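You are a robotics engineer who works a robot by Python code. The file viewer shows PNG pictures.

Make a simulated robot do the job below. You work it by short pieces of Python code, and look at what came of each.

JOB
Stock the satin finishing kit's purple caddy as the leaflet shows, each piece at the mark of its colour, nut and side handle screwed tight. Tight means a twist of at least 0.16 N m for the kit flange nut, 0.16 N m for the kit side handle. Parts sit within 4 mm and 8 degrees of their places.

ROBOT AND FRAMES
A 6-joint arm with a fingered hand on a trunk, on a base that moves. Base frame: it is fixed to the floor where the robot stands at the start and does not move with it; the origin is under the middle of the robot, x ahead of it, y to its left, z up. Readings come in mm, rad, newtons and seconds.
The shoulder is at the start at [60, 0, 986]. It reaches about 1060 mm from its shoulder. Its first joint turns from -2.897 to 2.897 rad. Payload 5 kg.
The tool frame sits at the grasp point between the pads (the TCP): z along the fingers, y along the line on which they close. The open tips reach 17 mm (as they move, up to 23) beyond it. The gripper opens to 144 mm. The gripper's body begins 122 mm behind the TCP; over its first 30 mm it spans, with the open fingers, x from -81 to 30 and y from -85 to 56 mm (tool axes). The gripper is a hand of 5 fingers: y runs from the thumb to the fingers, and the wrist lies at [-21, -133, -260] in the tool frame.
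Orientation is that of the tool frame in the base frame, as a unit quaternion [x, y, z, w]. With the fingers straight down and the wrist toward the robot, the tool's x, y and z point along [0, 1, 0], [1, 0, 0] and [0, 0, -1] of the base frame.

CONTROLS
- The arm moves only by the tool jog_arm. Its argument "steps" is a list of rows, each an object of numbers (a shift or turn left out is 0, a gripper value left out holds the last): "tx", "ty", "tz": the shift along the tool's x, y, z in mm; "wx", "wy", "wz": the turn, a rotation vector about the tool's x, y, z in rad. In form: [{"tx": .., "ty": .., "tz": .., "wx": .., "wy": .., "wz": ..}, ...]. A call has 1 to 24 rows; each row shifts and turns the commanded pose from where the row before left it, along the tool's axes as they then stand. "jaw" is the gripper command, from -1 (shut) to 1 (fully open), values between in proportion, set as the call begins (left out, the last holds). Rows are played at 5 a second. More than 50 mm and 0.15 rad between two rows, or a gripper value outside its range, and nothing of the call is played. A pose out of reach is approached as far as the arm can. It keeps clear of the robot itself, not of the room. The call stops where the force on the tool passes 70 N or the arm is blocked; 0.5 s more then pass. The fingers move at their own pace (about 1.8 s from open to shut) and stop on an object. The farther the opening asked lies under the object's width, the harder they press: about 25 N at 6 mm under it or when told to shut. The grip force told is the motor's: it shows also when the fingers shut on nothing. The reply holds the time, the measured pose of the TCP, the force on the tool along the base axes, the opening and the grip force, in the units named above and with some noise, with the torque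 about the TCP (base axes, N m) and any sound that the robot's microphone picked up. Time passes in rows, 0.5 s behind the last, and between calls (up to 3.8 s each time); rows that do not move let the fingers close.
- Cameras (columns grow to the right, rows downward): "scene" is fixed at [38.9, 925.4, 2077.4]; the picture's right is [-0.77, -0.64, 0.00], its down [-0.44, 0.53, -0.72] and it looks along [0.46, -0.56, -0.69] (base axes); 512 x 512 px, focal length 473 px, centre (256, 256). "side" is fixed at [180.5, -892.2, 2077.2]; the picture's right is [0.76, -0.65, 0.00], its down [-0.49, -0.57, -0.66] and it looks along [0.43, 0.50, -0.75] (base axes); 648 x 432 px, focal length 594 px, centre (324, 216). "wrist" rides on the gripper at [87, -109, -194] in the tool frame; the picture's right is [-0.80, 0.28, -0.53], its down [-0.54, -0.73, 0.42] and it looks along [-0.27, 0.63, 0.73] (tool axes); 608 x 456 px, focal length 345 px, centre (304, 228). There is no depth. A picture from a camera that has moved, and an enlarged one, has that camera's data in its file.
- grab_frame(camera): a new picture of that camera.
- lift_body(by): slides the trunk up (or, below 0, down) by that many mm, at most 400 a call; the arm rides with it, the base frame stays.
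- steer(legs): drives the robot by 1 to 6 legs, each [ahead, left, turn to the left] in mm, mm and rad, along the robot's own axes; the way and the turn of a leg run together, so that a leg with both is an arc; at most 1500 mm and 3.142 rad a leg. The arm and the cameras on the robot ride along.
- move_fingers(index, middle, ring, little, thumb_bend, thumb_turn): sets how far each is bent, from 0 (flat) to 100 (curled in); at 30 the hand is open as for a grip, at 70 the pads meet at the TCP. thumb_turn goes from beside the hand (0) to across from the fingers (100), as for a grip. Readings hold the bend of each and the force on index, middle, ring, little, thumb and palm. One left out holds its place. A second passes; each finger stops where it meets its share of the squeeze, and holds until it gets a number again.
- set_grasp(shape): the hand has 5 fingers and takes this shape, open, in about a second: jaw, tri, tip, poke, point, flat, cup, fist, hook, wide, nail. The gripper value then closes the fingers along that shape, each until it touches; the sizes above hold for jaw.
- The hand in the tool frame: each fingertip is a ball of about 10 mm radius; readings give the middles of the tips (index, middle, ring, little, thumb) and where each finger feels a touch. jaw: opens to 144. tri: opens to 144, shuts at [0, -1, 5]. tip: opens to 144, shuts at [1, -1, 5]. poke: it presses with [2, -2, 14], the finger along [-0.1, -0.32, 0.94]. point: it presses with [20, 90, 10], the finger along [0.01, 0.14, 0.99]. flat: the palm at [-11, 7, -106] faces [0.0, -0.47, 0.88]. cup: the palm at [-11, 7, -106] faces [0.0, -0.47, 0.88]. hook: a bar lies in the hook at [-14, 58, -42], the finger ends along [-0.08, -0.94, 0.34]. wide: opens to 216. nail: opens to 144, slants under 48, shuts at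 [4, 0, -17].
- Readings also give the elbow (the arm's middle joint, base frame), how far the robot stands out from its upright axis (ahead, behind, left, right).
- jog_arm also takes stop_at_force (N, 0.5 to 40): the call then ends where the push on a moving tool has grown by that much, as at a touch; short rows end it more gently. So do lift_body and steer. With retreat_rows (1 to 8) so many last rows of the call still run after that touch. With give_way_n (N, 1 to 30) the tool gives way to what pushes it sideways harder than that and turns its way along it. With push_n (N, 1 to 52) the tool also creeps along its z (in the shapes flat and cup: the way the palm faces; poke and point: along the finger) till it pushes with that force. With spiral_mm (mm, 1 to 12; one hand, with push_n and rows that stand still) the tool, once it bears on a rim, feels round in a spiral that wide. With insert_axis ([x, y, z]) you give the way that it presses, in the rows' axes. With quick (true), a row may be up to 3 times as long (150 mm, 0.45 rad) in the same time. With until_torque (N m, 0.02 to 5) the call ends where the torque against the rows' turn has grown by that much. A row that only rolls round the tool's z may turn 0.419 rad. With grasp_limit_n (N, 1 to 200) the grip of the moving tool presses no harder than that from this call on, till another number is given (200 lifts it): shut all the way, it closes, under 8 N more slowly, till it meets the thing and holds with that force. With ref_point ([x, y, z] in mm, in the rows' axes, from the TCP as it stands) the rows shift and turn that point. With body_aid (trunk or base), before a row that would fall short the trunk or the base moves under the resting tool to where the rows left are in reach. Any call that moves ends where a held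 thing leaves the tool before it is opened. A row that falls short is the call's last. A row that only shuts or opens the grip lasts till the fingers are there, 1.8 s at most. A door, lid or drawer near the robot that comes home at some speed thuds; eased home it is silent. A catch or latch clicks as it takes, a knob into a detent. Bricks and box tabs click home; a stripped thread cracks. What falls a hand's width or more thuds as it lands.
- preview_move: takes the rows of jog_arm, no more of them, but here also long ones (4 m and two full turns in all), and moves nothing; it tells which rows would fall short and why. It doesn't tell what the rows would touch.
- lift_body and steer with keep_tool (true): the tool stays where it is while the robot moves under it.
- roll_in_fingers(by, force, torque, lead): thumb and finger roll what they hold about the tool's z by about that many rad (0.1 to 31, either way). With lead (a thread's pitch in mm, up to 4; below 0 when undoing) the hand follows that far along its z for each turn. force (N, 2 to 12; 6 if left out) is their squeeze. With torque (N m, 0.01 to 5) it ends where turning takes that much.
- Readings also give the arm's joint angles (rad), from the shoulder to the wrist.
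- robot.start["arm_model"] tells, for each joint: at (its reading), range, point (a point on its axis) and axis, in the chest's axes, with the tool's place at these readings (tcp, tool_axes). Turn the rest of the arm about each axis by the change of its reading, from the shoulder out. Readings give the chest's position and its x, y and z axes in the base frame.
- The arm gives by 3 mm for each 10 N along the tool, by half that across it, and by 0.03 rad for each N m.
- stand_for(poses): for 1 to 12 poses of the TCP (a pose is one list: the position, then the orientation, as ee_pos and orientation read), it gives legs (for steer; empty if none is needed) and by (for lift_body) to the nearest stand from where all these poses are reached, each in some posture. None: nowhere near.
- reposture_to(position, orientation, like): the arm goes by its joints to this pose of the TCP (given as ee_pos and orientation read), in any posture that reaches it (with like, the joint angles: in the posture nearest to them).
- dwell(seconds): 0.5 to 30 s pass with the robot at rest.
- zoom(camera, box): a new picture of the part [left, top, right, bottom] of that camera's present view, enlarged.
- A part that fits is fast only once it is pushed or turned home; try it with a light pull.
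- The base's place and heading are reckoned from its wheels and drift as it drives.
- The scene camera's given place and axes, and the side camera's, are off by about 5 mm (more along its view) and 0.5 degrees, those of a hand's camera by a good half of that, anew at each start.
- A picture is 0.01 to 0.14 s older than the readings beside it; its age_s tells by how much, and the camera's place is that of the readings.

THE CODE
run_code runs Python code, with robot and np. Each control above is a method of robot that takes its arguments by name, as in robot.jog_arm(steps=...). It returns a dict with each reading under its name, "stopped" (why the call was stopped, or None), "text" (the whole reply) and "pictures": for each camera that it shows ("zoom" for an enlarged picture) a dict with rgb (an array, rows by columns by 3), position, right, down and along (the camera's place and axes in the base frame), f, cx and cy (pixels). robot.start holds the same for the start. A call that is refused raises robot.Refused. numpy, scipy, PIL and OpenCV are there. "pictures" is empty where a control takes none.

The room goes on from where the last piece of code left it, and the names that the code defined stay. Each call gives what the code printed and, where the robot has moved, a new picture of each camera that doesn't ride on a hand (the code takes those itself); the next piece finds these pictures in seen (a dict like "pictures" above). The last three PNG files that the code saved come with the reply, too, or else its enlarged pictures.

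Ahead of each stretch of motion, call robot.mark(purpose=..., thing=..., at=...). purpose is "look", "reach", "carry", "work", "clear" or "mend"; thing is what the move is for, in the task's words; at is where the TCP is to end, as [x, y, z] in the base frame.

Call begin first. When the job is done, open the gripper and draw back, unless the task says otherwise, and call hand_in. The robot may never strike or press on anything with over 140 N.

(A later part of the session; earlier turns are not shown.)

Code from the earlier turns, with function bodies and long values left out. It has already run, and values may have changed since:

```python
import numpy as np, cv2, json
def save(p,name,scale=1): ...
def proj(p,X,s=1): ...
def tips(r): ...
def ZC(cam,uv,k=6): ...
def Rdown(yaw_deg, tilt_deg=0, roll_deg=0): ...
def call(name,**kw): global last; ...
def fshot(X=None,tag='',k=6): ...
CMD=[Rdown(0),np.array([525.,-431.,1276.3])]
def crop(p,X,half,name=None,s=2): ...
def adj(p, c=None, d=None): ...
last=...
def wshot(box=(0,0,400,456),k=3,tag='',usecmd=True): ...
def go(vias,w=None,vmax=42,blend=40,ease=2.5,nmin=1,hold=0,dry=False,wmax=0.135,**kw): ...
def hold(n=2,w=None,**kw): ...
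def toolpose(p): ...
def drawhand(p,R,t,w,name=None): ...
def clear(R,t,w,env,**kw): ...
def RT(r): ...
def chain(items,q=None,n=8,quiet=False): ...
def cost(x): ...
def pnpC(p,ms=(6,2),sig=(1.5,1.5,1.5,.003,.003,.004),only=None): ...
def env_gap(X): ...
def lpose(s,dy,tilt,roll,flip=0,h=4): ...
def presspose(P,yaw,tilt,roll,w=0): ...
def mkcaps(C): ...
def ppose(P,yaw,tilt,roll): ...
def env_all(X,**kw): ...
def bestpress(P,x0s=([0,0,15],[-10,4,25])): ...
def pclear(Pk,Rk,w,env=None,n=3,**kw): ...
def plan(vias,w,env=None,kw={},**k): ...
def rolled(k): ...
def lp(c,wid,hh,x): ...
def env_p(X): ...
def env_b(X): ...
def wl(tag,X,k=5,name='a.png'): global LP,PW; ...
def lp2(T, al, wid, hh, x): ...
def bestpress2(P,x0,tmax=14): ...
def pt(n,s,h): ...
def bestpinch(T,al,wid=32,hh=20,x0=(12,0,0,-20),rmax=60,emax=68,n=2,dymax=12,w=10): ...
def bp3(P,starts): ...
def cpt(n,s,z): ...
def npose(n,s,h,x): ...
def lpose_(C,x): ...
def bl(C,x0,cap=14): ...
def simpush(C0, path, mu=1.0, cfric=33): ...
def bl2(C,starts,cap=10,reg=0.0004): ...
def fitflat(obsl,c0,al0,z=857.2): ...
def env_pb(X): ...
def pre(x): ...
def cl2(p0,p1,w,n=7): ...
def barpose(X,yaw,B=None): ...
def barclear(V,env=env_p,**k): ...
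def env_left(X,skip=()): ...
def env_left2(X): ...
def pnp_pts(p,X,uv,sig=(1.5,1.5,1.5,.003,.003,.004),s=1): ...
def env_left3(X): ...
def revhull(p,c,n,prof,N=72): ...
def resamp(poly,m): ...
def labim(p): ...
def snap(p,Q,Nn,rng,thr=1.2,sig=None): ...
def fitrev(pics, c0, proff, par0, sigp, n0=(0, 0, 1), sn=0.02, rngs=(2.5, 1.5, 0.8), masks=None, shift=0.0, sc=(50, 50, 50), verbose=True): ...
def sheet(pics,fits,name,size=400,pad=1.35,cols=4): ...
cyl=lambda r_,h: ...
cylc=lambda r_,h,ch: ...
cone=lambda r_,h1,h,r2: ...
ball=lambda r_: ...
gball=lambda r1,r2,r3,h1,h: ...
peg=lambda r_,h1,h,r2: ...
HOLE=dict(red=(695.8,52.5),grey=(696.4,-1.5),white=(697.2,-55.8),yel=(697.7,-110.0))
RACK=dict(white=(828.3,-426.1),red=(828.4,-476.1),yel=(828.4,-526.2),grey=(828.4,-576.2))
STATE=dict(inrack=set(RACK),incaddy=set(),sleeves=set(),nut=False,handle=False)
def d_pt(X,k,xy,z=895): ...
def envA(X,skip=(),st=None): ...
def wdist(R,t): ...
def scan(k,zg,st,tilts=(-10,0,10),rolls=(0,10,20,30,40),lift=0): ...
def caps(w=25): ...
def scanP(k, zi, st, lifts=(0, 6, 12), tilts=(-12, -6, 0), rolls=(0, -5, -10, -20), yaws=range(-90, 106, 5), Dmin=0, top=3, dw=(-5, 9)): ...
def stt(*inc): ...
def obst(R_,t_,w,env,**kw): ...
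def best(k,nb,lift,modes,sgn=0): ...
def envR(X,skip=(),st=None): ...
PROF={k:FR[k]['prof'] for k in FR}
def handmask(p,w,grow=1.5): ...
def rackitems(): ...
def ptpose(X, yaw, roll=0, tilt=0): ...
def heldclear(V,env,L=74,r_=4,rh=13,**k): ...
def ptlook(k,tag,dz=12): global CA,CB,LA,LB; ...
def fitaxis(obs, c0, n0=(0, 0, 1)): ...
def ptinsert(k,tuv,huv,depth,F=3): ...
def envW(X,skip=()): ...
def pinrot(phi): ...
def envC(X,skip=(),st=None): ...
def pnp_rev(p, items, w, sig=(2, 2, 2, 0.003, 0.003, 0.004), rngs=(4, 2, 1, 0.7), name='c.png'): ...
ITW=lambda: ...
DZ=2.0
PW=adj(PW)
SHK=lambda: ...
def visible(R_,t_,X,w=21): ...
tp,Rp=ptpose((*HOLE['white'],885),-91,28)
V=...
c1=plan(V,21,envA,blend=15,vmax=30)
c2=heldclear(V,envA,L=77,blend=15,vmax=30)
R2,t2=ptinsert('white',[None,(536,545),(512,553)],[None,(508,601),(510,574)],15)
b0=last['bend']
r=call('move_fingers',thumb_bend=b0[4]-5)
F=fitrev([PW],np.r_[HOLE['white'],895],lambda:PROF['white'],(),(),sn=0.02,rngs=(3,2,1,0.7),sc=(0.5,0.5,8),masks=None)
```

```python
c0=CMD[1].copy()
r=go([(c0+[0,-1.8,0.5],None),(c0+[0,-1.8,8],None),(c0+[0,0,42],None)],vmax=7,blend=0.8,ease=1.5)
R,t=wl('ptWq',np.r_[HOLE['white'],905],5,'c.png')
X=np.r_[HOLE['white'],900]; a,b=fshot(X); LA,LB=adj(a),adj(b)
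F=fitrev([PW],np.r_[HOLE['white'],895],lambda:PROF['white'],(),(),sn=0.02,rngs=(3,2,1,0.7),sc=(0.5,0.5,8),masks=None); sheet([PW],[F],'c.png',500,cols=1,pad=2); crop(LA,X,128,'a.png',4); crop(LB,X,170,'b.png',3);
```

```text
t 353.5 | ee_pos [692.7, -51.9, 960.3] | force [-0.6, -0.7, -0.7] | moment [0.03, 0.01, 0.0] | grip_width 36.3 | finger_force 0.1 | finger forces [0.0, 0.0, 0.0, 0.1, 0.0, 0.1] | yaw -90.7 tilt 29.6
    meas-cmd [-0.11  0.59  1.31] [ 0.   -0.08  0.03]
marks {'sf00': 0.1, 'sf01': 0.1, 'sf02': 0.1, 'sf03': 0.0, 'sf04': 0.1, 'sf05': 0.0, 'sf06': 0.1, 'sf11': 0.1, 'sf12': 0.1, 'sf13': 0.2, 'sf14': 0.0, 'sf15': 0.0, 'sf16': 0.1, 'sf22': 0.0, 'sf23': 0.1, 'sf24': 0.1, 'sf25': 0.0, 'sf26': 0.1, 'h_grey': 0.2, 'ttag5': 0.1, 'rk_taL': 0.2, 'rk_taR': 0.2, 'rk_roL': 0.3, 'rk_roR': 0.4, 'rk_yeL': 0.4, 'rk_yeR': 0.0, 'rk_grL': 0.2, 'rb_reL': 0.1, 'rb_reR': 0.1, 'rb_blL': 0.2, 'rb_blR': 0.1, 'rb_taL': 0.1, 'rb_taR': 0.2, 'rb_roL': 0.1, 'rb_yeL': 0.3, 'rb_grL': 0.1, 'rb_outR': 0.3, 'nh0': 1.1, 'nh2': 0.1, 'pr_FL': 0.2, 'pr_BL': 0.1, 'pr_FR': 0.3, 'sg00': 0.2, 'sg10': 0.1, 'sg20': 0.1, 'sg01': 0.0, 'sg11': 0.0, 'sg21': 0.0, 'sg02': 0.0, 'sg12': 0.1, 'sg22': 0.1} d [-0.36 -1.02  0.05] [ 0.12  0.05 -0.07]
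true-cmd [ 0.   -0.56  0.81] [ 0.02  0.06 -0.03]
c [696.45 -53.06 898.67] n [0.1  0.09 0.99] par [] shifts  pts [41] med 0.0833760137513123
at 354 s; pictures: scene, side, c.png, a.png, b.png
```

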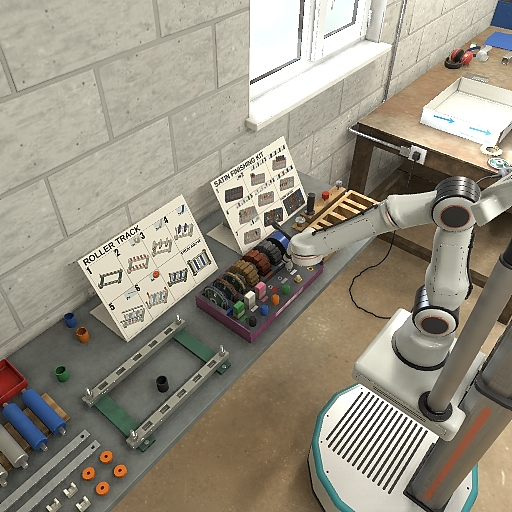

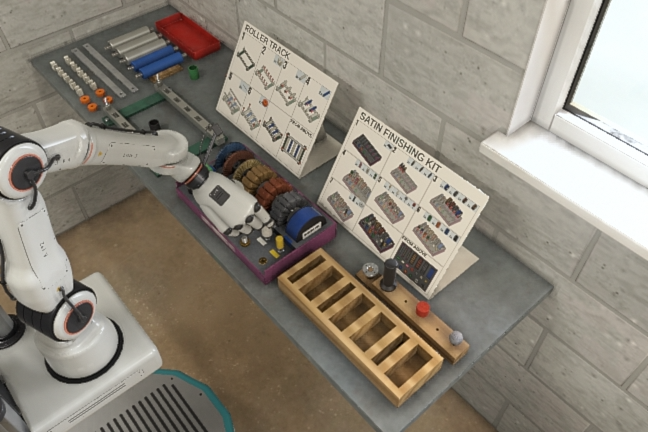

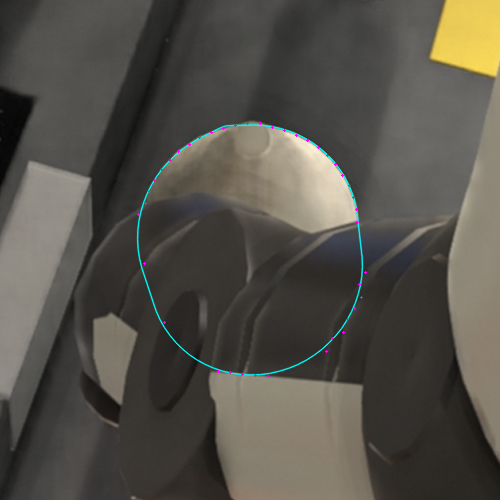

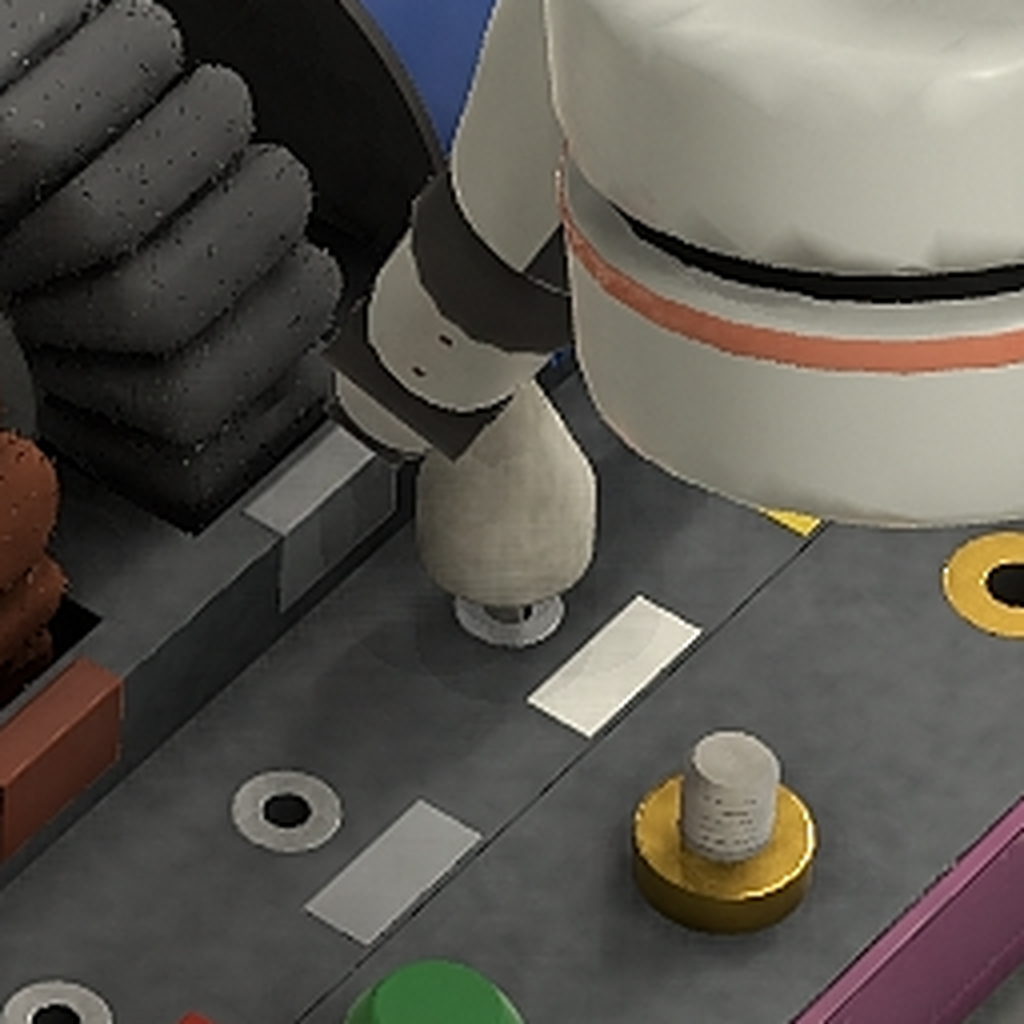

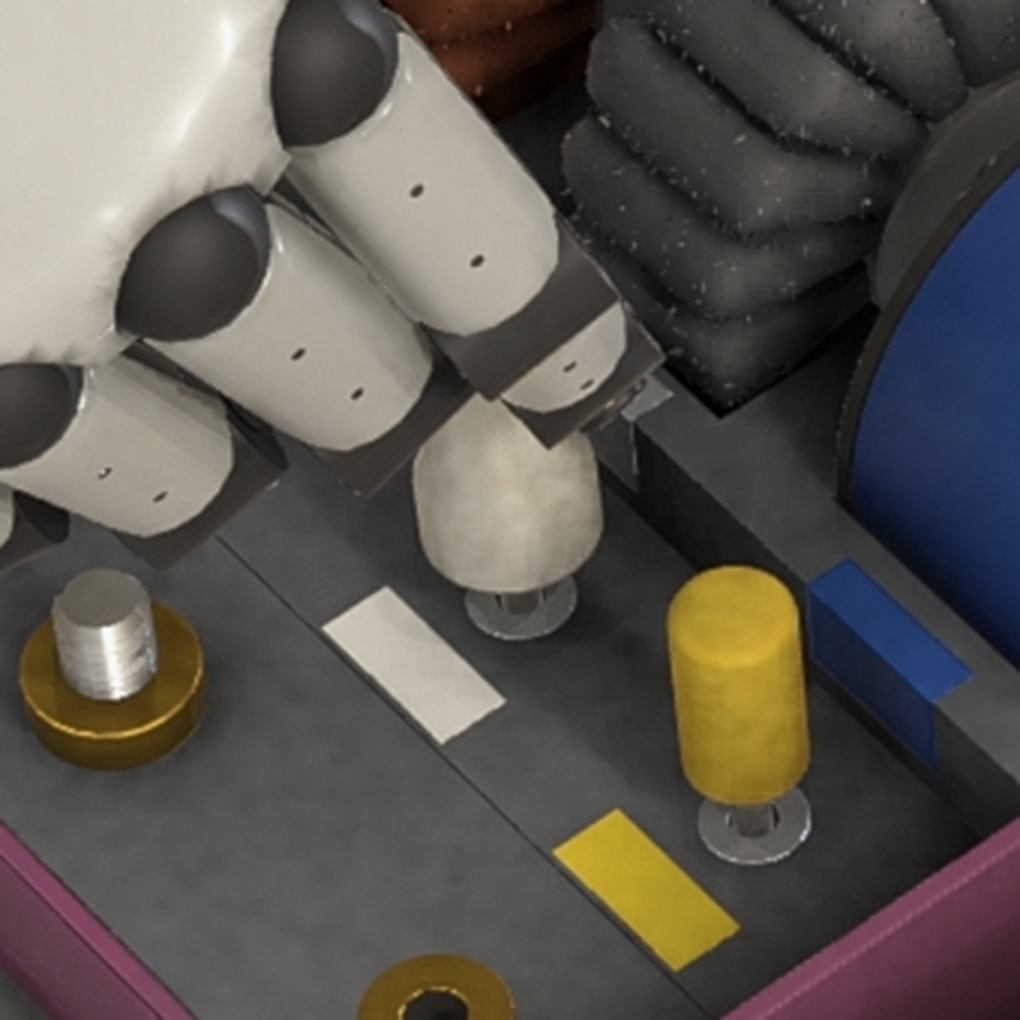

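```python
STATE['incaddy'].add('white'); CMD[0],CMD[1]=R,t+R[:,2]*DZ
k='grey'; Rg=Rdown(-55,0,-8); tg=np.r_[RACK[k],909]-Rg@np.array([0,-0.5,5])
V=[((692,-95,990),Rdown(-86,0,22)),((715,-320,1000),Rdown(-70,0,5)),((800,-555,985),Rdown(-57,0,-6)),(tg+[0,0,55],Rg),(tg+[0,0,38],Rg)]
cl=plan(V,44,envA,blend=35); chain(V+[(tg,Rg)])
if cl>5:
    robot.mark(purpose='reach',thing='grey mounted point',at=[float(v) for v in tg])
    r=go(V,w=44,blend=35)
    p=wshot((0,0,400,440),3,'ptG',usecmd=False); R,t=pnp_rev(p,rackitems(),44); pnpC(p); R2,t2=toolpose(p); print('by marks',t2-CMD[1])
    a,b=fshot((697,-80,905)); LA,LB=adj(a),adj(b)
    FW=fitrev([LA,LB],np.r_[HOLE['white'],895],lambda:PROF['white'],(),(),sn=0.05,rngs=(2,1,0.7)); FY=fitrev([LA,LB],np.r_[HOLE['yel'],895],lambda:PROF['yel'],(),(),sn=0.05,rngs=(2,1,0.7)); sheet([LA,LB],[FW,FY],'a.png',300,pad=2)
```

```text
clear [18, 23, 30, 47, 49, 66, 81, 83, 72, 66, 71, 67, 67, 53, 39, 33, 24] min 18.2 pt_yel idx0
[692 -95 990] [-0.21 -0.05  2.21 -1.21  1.1   2.09] err 0.0 0.0 minbend 1.1
[ 715 -320 1000] [ 0.35  0.13  1.92 -0.9   0.83  1.13] err 0.0 0.0 minbend 0.83
[ 800 -555  985] [ 0.62  0.71  1.1  -0.67  0.91  0.32] err 0.0 0.0 minbend 0.8
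[ 829. -576.  969.] [ 0.62  0.87  0.88 -0.68  0.99  0.22] err 0.0 0.0 minbend 0.92
[ 829. -576.  952.] [ 0.62  0.88  0.91 -0.69  0.95  0.26] err 0.0 0.0 minbend 0.95
[ 829. -576.  914.] [ 0.62  0.9   0.96 -0.7   0.87  0.33] err 0.0 0.0 minbend 0.87
t 357.3 | ee_pos [827.6, -576.2, 953.4] | force [-0.2, 0.7, 0.0] | moment [-0.01, 0.02, 0.02] | grip_width 44.5 | finger_force 0.0 | finger forces [0.0, 0.1, 0.0, 0.0, 0.0, 0.0] | yaw -55.2 tilt 7.7
    meas-cmd [-1.83 -2.16  1.45] [ 0.18 -0.25 -0.25]
d [ 0.53 -1.56  0.44] [ 0.04 -0.02 -0.14] pts [58, 60] med 0.04481288249369999
true-cmd [-1.07 -3.46  1.38] [ 0.18 -0.24 -0.27]
few marks []
by marks [-1.07 -3.46  1.38]
c [697.9  -54.7  894.72] n [0.01 0.05 1.  ] par [] shifts  pts [60, 12] med 0.061765206340703295
c [ 697.59 -109.15  894.87] n [-0.    0.01  1.  ] par [] shifts  pts [60, 28] med 0.06573044683438288
at 357 s; pictures: scene, side, c.png, a.png
```

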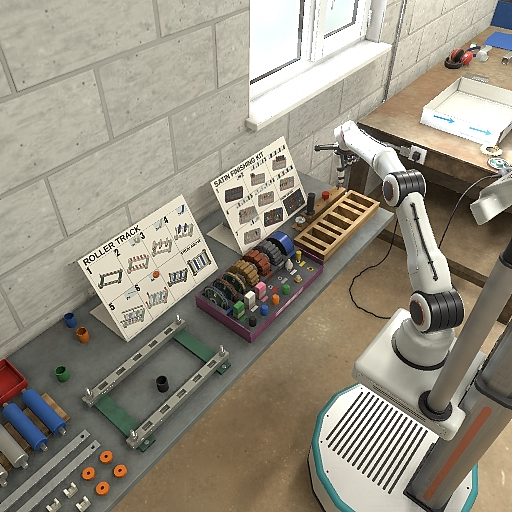

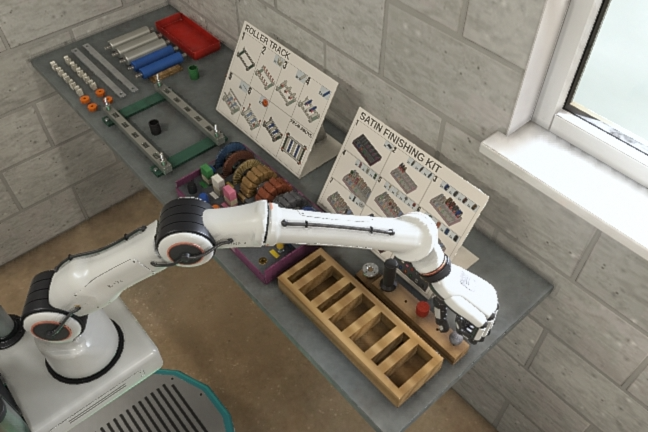

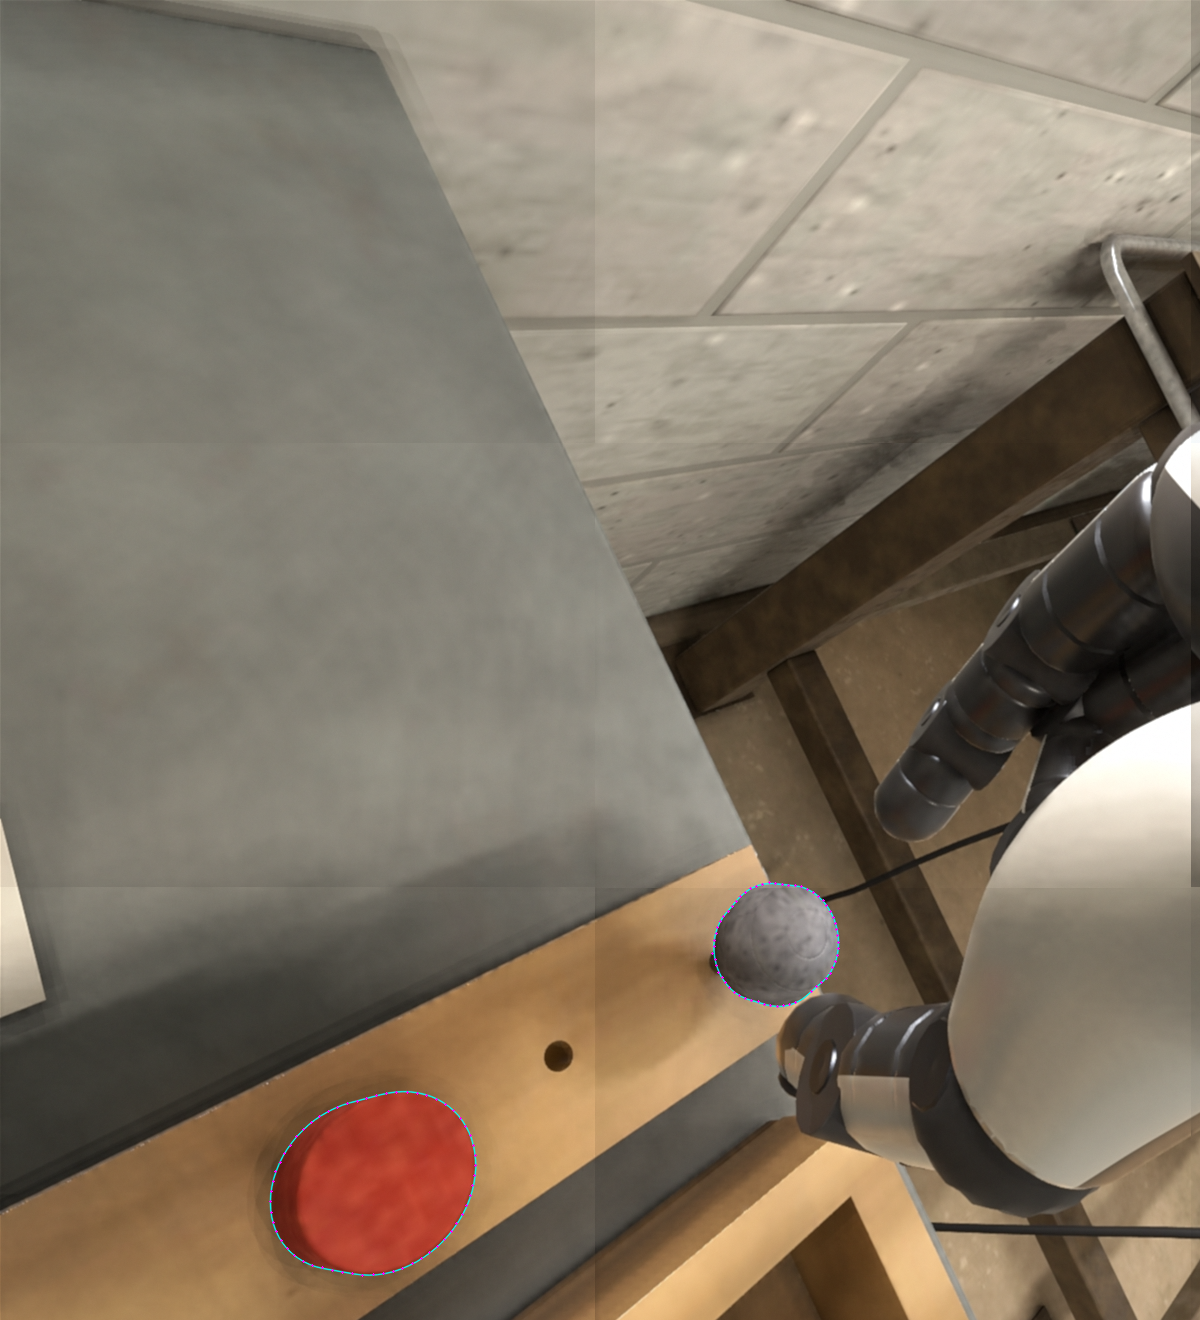

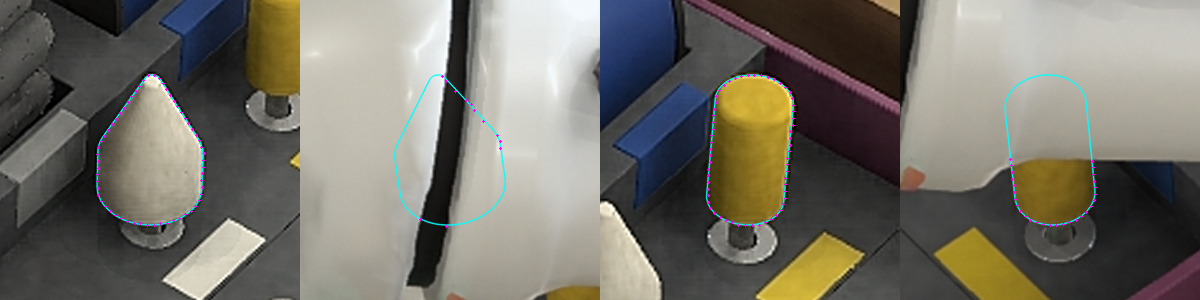

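```python
CMD[0],CMD[1]=R,t+R[:,2]*DZ
r=go([(tg+[0,0,18],Rg),(tg,Rg)],vmax=16,blend=8)
p=wshot((0,0,400,440),3,'ptG2',usecmd=False); R,t=pnp_rev(p,rackitems(),44,name=None); t=t+R[:,2]*DZ
Rr,tr=RT(last); T=(tips(last)-tr)@Rr@R.T+t; e=T[[0,4]].mean(0)-np.r_[RACK['grey'],909]; print('mid - centre (tool axes)',R.T@e)
a,b=fshot((828,-576,915)); LA,LB=adj(a),adj(b); drawhand(LB,R,t,44.5,'b.png'); drawhand(LA,R,t,44.5,'a.png');
```

```text
t 359.2 | ee_pos [828.5, -570.5, 916.2] | force [-0.7, 0.4, -0.5] | moment [0.01, -0.02, 0.0] | grip_width 44.5 | finger_force 0.0 | finger forces [0.1, 0.1, 0.0, 0.1, 0.0, 0.1] | yaw -54.6 tilt 8.2
    meas-cmd [-0.93  3.54  2.25] [-0.25  0.11  0.38]
d [ 1.21 -1.4   0.29] [ 0.12 -0.03 -0.16] pts [55, 60] med 0.04824841884410287
true-cmd [1.1  3.17 2.04] [-0.09  0.13  0.24]
mid - centre (tool axes) [ 2.35 -1.9  -0.31]
at 359 s; pictures: scene, side, b.png, a.png
```

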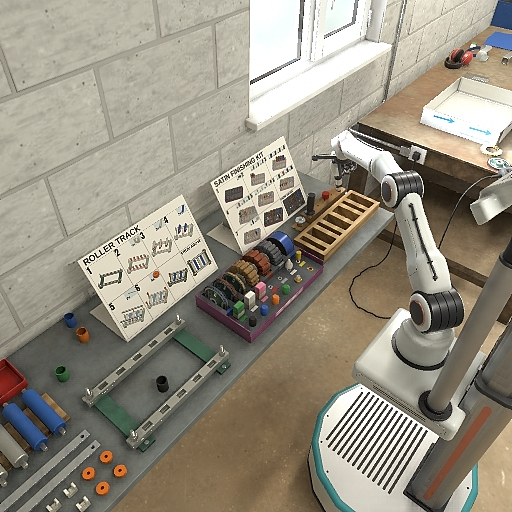

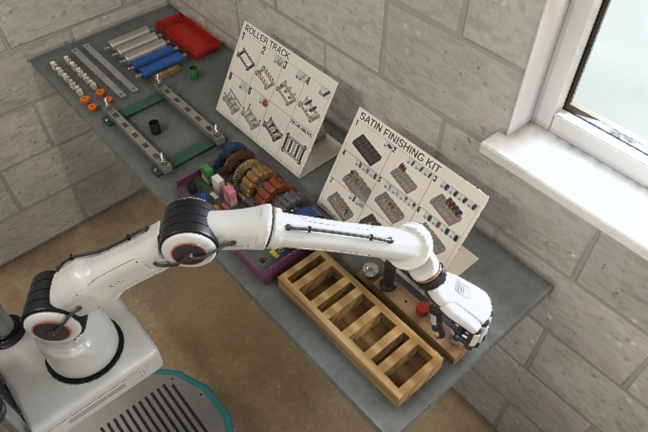

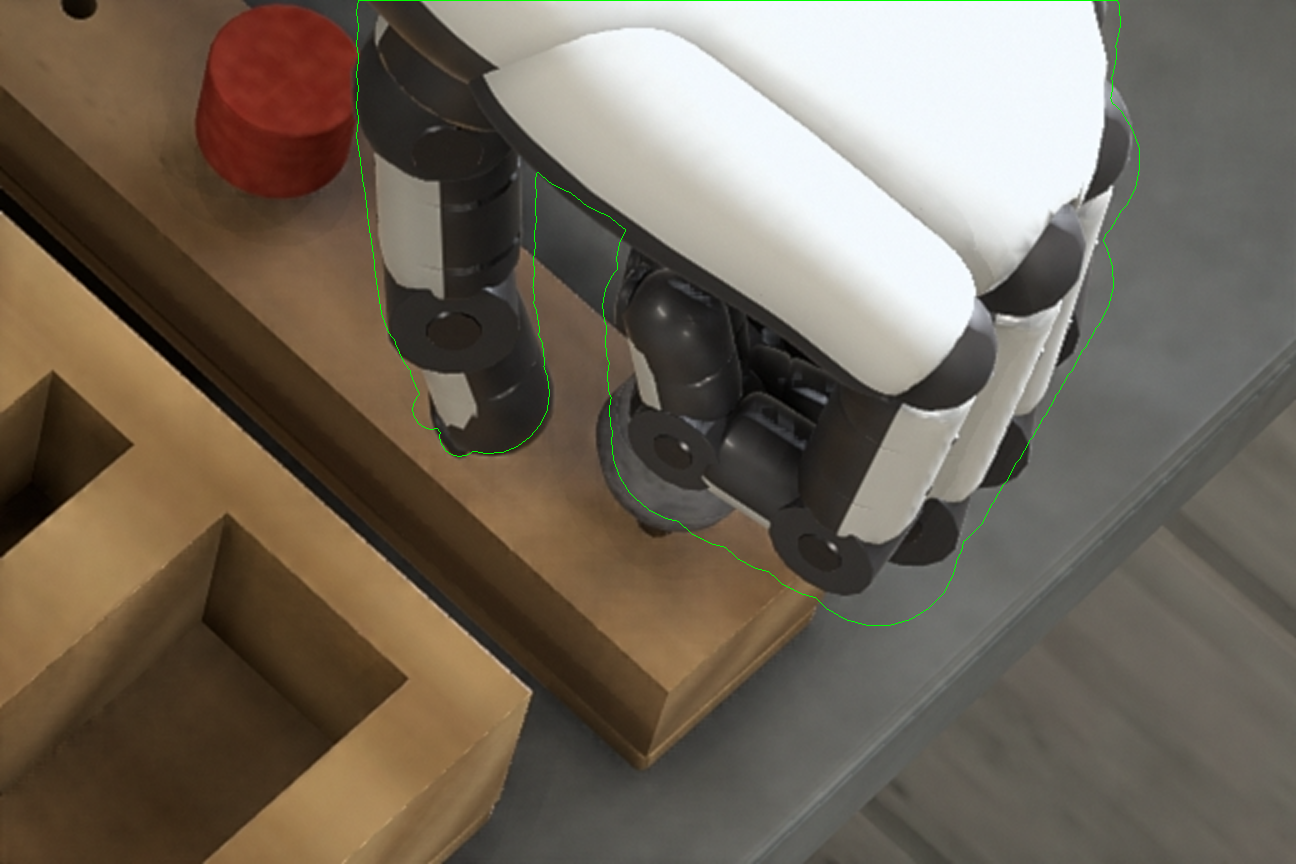

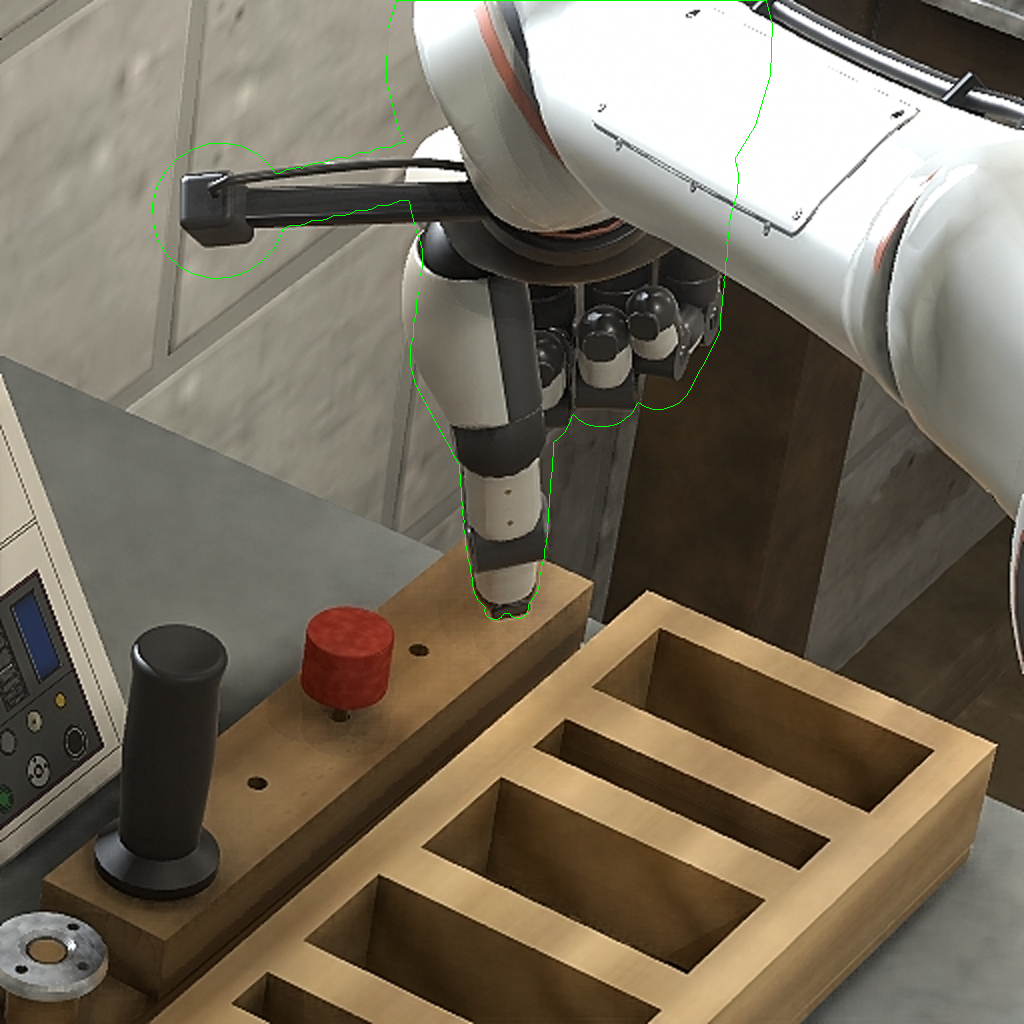

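```python
CMD[0],CMD[1]=R,t
r=go([(CMD[1]-0.85*e,None)],vmax=4)
p=wshot((0,0,400,440),3,'ptG3',usecmd=False); R,t=pnp_rev(p,rackitems(),44,name=None); t=t+R[:,2]*DZ
Rr,tr=RT(last); T=(tips(last)-tr)@Rr@R.T+t; e=R.T@(T[[0,4]].mean(0)-np.r_[RACK['grey'],909]); print('mid - centre (tool axes)',e)
if abs(e[0])<1.6 and abs(e[2])<1.8:
    CMD[0],CMD[1]=R,t
    r=hold(2,w=0,grasp_limit_n=10)
    if r['finger forces'][0]>5 and r['finger forces'][4]>5 and 22<r['grip_width']<31:
        robot.mark(purpose='carry',thing='grey mounted point',at=[float(v) for v in np.r_[HOLE['grey'],922]])
        r=go([(CMD[1]+[0,0,48],None)],vmax=14); STATE['inrack'].discard('grey')
    p=wshot((0,0,400,440),3,'ptG4',usecmd=False); R,t=pnp_rev(p,rackitems(),26,name=None); q=adj(p)
    PW=ZC('wrist',proj(q,t+R@[0,0,25])/3,4.5)
    for k_ in('position','right','down','along','tool','d'): PW[k_]=p[k_]
    PW=adj(PW); save(PW,'c.png',2)
    X=np.array([828,-576,925.]); a,b=fshot(X); LA,LB=adj(a),adj(b); CA=crop(LA,X,110,'a.png',4); CB=crop(LB,X,160,'b.png',3)
```

```text
t 359.8 | ee_pos [828.5, -572.4, 916.4] | force [-1.0, 0.2, 0.2] | moment [-0.01, 0.01, 0.01] | grip_width 44.5 | finger_force 0.0 | finger forces [0.0, 0.0, 0.1, 0.0, 0.0, 0.0] | yaw -54.6 tilt 8.3
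    meas-cmd [-1.09  1.11  2.36] [-0.09  0.12  0.13]
d [ 1.58 -1.44  0.21] [ 0.13 -0.03 -0.18] pts [60, 60] med 0.04573954348491041
true-cmd [ 0.41 -0.05  2.38] [0.02 0.02 0.01]
mid - centre (tool axes) [ 0.32 -0.01 -0.45]
t 361.5 | ee_pos [828.5, -572.3, 916.2] | force [0.7, 0.8, -0.7] | moment [-0.02, 0.0, 0.01] | grip_width 24.8 | finger_force 9.9 | finger forces [9.2, 0.0, 0.0, 0.1, 9.4, 0.0] | yaw -54.6 tilt 8.3
    mean force: [-0.11, 0.07, 0.08] / touch: [[-0.1, 15.6, 3.4], -, -, -, [-0.4, -16.0, 3.7]]
t 363.2 | ee_pos [828.7, -572.8, 964.2] | force [0.2, -1.1, -0.8] | moment [0.01, 0.0, 0.03] | grip_width 24.7 | finger_force 10.3 | finger forces [9.1, 0.0, 0.1, 0.1, 9.3, 0.0] | yaw -54.6 tilt 8.3
    touch: [[0.7, 15.5, 3.8], -, -, -, [-1.0, -15.8, 3.4]]
    meas-cmd [-1.07  0.92  1.76] [-0.1   0.1   0.13]
d [ 1.04 -0.72  0.79] [-0.01 -0.02  0.02] pts [60] med 0.037157642845545985
true-cmd [0.85 1.02 3.03] [-0.12  0.04  0.23]
at 363 s; pictures: scene, side, c.png, a.png, b.png
```

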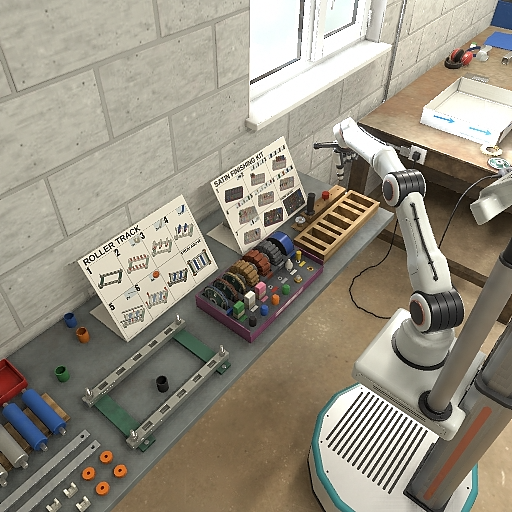

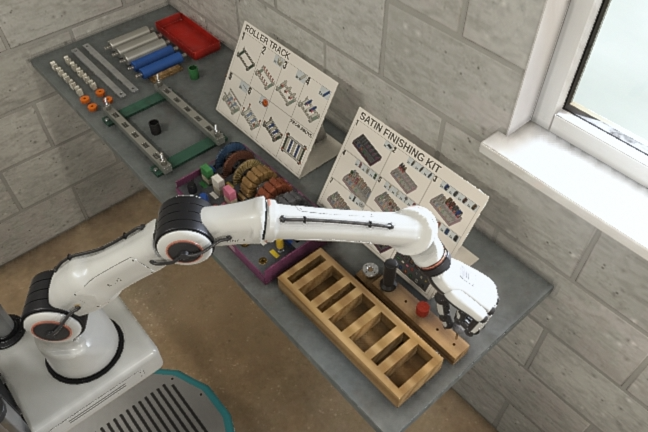

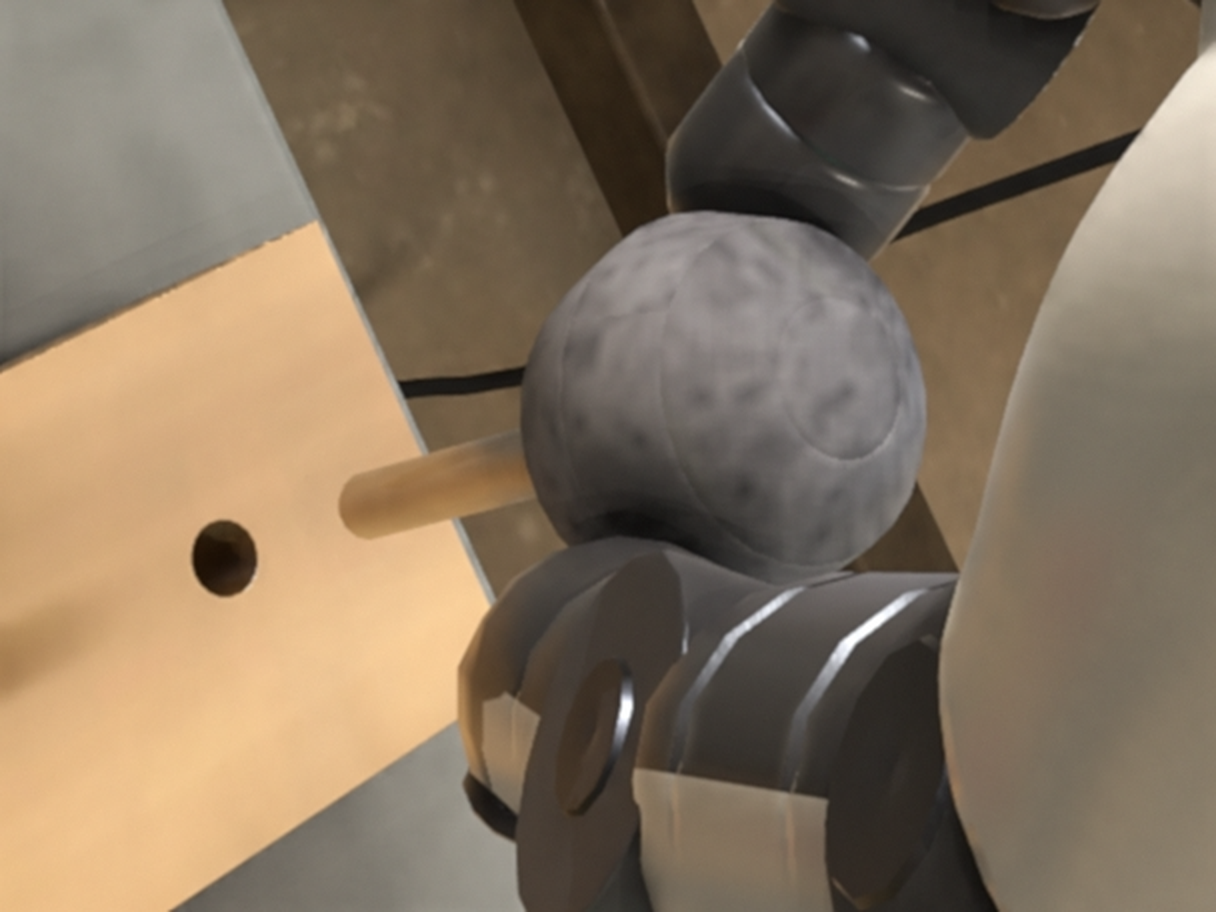

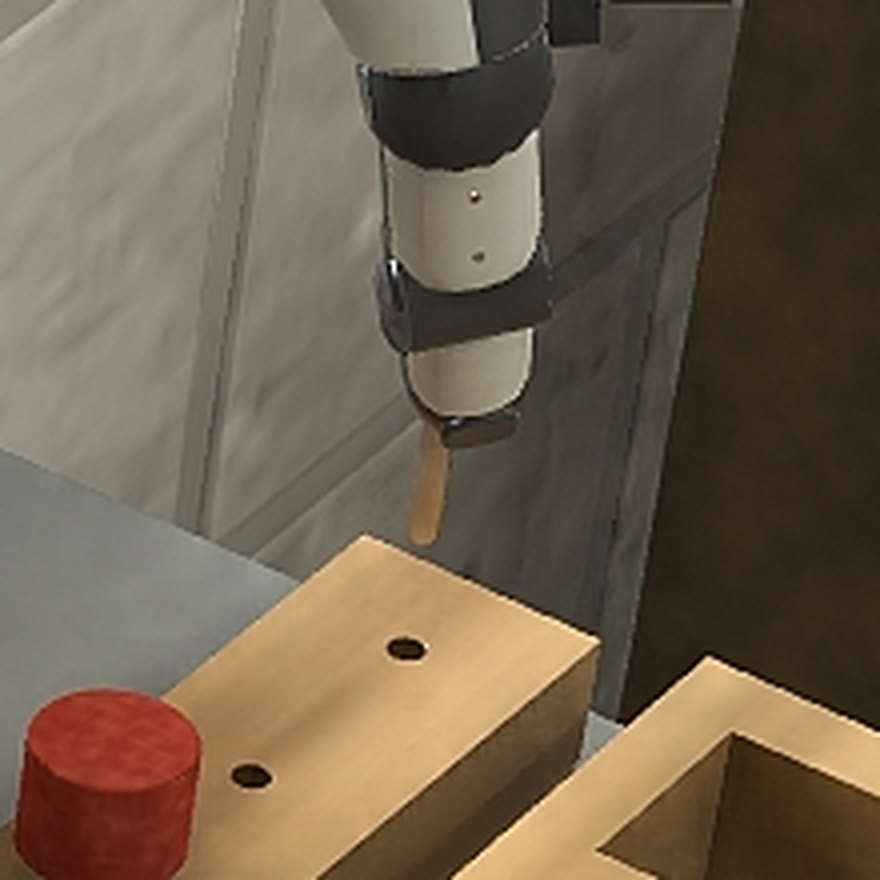

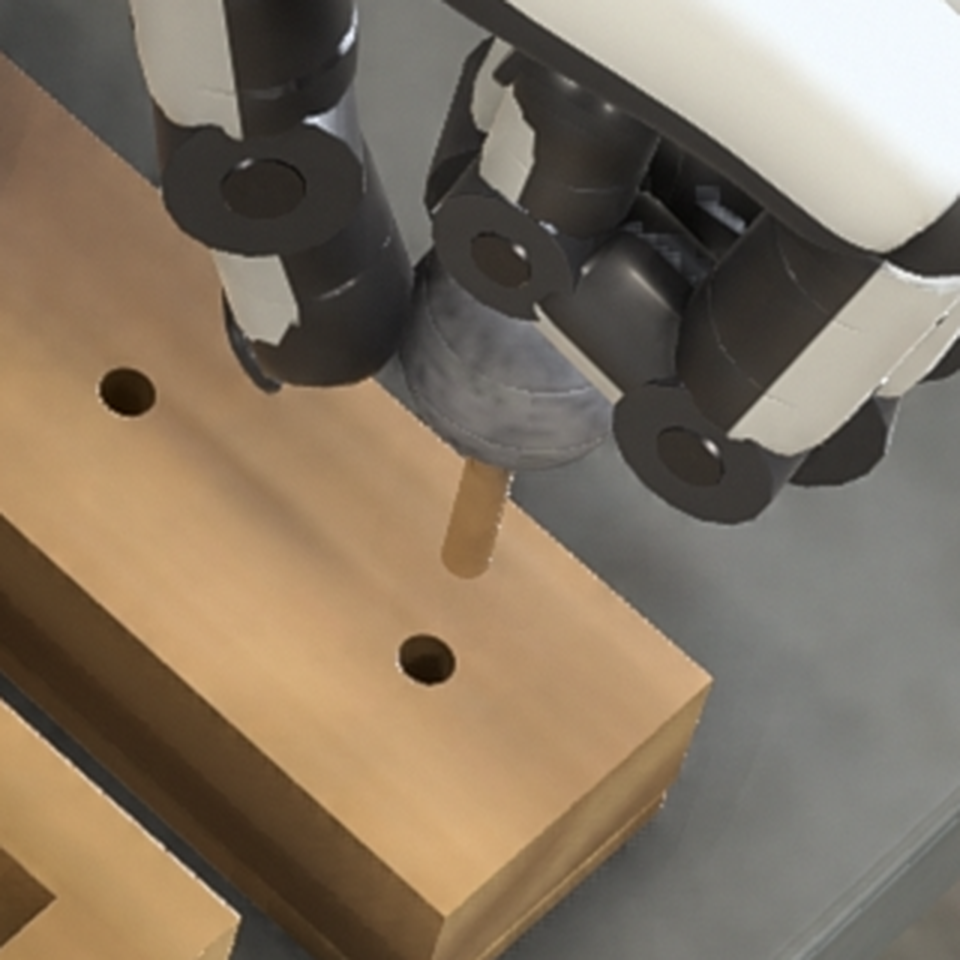

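```python
tip,n=fitaxis([(PW,2,0,(364,506)),(CA,4,0,(424,533)),(CB,3,0,(466,558)),(PW,2,66,(842,378)),(PW,2,52,(724,397)),(CB,3,52,(511,362))],(828,-576,904))
CMD[0],CMD[1]=R,t; PIN=(R.T@(tip-t),R.T@n); print(PIN)
best_=[]
for yaw in range(-95,-54,5):
    tp,Rp=ptpose((*HOLE['grey'],884),yaw,-8); o=[]
    for dep in(16,22):
        tq=tp-[0,0,3+dep]+Rp[:,2]*DZ; o.append([round(float(clear(Rp,tq,w,envC)[0]),1) for w in(25,(25,41),35)])
    print(yaw,visible(Rp,tp,np.r_[HOLE['grey'],884],25),o)
```

```text
foot [ 829.49 -576.8   904.73] axis [-0.027, -0.0, 1.0] res [-0.4  0.2 -0.3  0.2  0.2  0.6  0.   0.5  0.1  1.5  2.4 -1.3]
(array([ 6.86,  0.96, 60.38]), array([-0.17, -0.01, -0.99]))
-95 {'scene': 18.9, 'side': 12.6, 'wrist': 12.3} [[1.5, 1.5, -2.6], [-0.9, -0.9, -5.0]]
-90 {'scene': 16.7, 'side': 14.3, 'wrist': 12.3} [[3.0, 3.0, -1.2], [0.1, 0.1, -4.1]]
-85 {'scene': 14.7, 'side': 16.2, 'wrist': 12.3} [[4.7, 4.7, 0.9], [1.6, 1.6, -2.3]]
-80 {'scene': 12.8, 'side': 18.1, 'wrist': 12.3} [[6.4, 6.4, 3.5], [3.5, 3.5, 0.1]]
-75 {'scene': 11.1, 'side': 20.1, 'wrist': 12.3} [[7.5, 7.5, 5.7], [5.2, 5.2, 2.9]]
-70 {'scene': 9.8, 'side': 22.0, 'wrist': 12.3} [[5.0, 5.0, 3.5], [2.6, 2.6, 1.1]]
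-65 {'scene': 8.9, 'side': 23.3, 'wrist': 12.3} [[2.6, 2.6, 0.8], [0.1, 0.1, -1.7]]
-60 {'scene': 8.7, 'side': 23.0, 'wrist': 12.3} [[0.4, 0.4, -1.8], [-2.2, -2.2, -4.4]]
-55 {'scene': 8.9, 'side': 23.6, 'wrist': 12.3} [[-1.6, -1.6, -4.2], [-4.3, -4.3, -6.8]]
at 363 s; pictures: none, as the robot has not moved
```

```python
tip,n=fitaxis([(PW,2,0,(364,506)),(CA,4,0,(424,533)),(CB,3,0,(466,558)),(PW,2,66,(842,378)),(PW,2,52,(724,397))],(828,-576,904))
F=fitrev([PW,CB],tip+38*n,lambda:PROF['grey'],(),(),n0=n,sn=0.01,rngs=(2,1.0,0.7),sc=(2,2,2)); sheet([PW,CB],[F],'a.png',400,cols=2)
n=F['c']+F['n']*14-tip; n/=np.linalg.norm(n); print(n); PIN=(R.T@(tip-t),R.T@n)
tp,Rp=ptpose((*HOLE['grey'],885),-75,-8)
V=[((785,-545,1005),Rdown(-57,0,-8)),((700,-320,1020),Rdown(-66,0,-8)),(tp+[-6,-30,72],Rdown(-74,0,-8)),(tp+[0,0,40],Rp),(tp,Rp)]
c1=plan(V,25,envA,blend=28); c2=heldclear(V,envA,L=66,rh=15.5,blend=28); chain(V)
if c1>5 and c2>3:
    r=go(V,blend=28); R,t=ptlook('grey','ptG5')
```

```text
foot [ 829.47 -576.65  905.38] axis [-0.013, 0.0, 1.0] res [-0.1  0.2 -0.3 -0.3  0.1  0.2 -0.1 -0.5  0.1  0.7]
c [ 828.83 -575.87  944.13] n [-0.01 -0.    1.  ] par [] shifts  pts [53, 32] med 0.10453347677124439
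[-0.02  0.01  1.  ]
clear [61, 64, 76, 88, 87, 90, 88, 86, 95, 104, 104, 91, 75, 72, 66, 64, 41, 23, 16] min 16.0 pt_white idx0
held [24, 32, 41, 49, 52, 54, 57, 60, 62, 63, 62, 62, 54, 31, 31, 24, 32, 17, 4] min 16.6
[ 785 -545 1005] [ 0.61  0.64  1.17 -0.72  0.94  0.32] err 0.0 0.0 minbend 0.94
[ 700 -320 1020] [ 0.29  0.16  1.82 -1.01  1.08  0.89] err 0.0 0.0 minbend 0.93
[ 693.  -31. 1017.] [-0.31  0.2   1.78 -1.15  1.64  1.26] err 0.0 0.0 minbend 1.15
[699.  -1. 985.] [-0.35  0.28  1.75 -1.11  1.63  1.33] err 0.0 0.0 minbend 1.63
[699.  -1. 945.] [-0.35  0.33  1.79 -1.09  1.54  1.42] err 0.0 0.0 minbend 1.54
t 367.7 | ee_pos [695.7, 1.6, 941.4] | force [-0.4, 0.1, 1.5] | moment [0.04, 0.02, 0.01] | grip_width 24.7 | finger_force 10.4 | finger forces [8.8, 0.0, 0.0, 0.1, 9.6, 0.1] | yaw -75.1 tilt 8.4
    touch: [[1.0, 15.5, 3.5], -, -, -, [-0.7, -15.8, 4.6]]
    meas-cmd [-2.88  0.78 -3.68] [ 0.22 -0.18 -0.13]
marks {'sf00': 0.0, 'sf01': 0.1, 'h_red': 0.2, 'tag_red': 0.2, 'ttag5': 0.2, 'rb_reL': 0.1, 'rb_reR': 0.1, 'rb_blL': 0.2, 'rb_blR': 0.2, 'rb_taL': 0.1, 'rb_taR': 0.3, 'rb_roL': 0.1, 'pr_FL': 0.2, 'pr_BL': 0.4, 'pr_FR': 0.4, 'sg00': 0.3, 'sg01': 0.1, 'sg02': 0.1} d [2.   0.15 0.08] [ 0.01  0.02 -0.11]
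true-cmd [ 0.03  1.76 -3.81] [ 0.21 -0.14 -0.24]
foot [696.57   0.5  881.18] axis [-0. -0.  1.]
CA foot [492. 607.] +25 [504. 426.] hole [506. 598.]
CB foot [501. 561.] +25 [480. 413.] hole [511. 573.]
PW foot [493. 502.] +25 [705. 444.] hole [510. 483.]
at 368 s; pictures: scene, side, c.png, a.png, b.png
```

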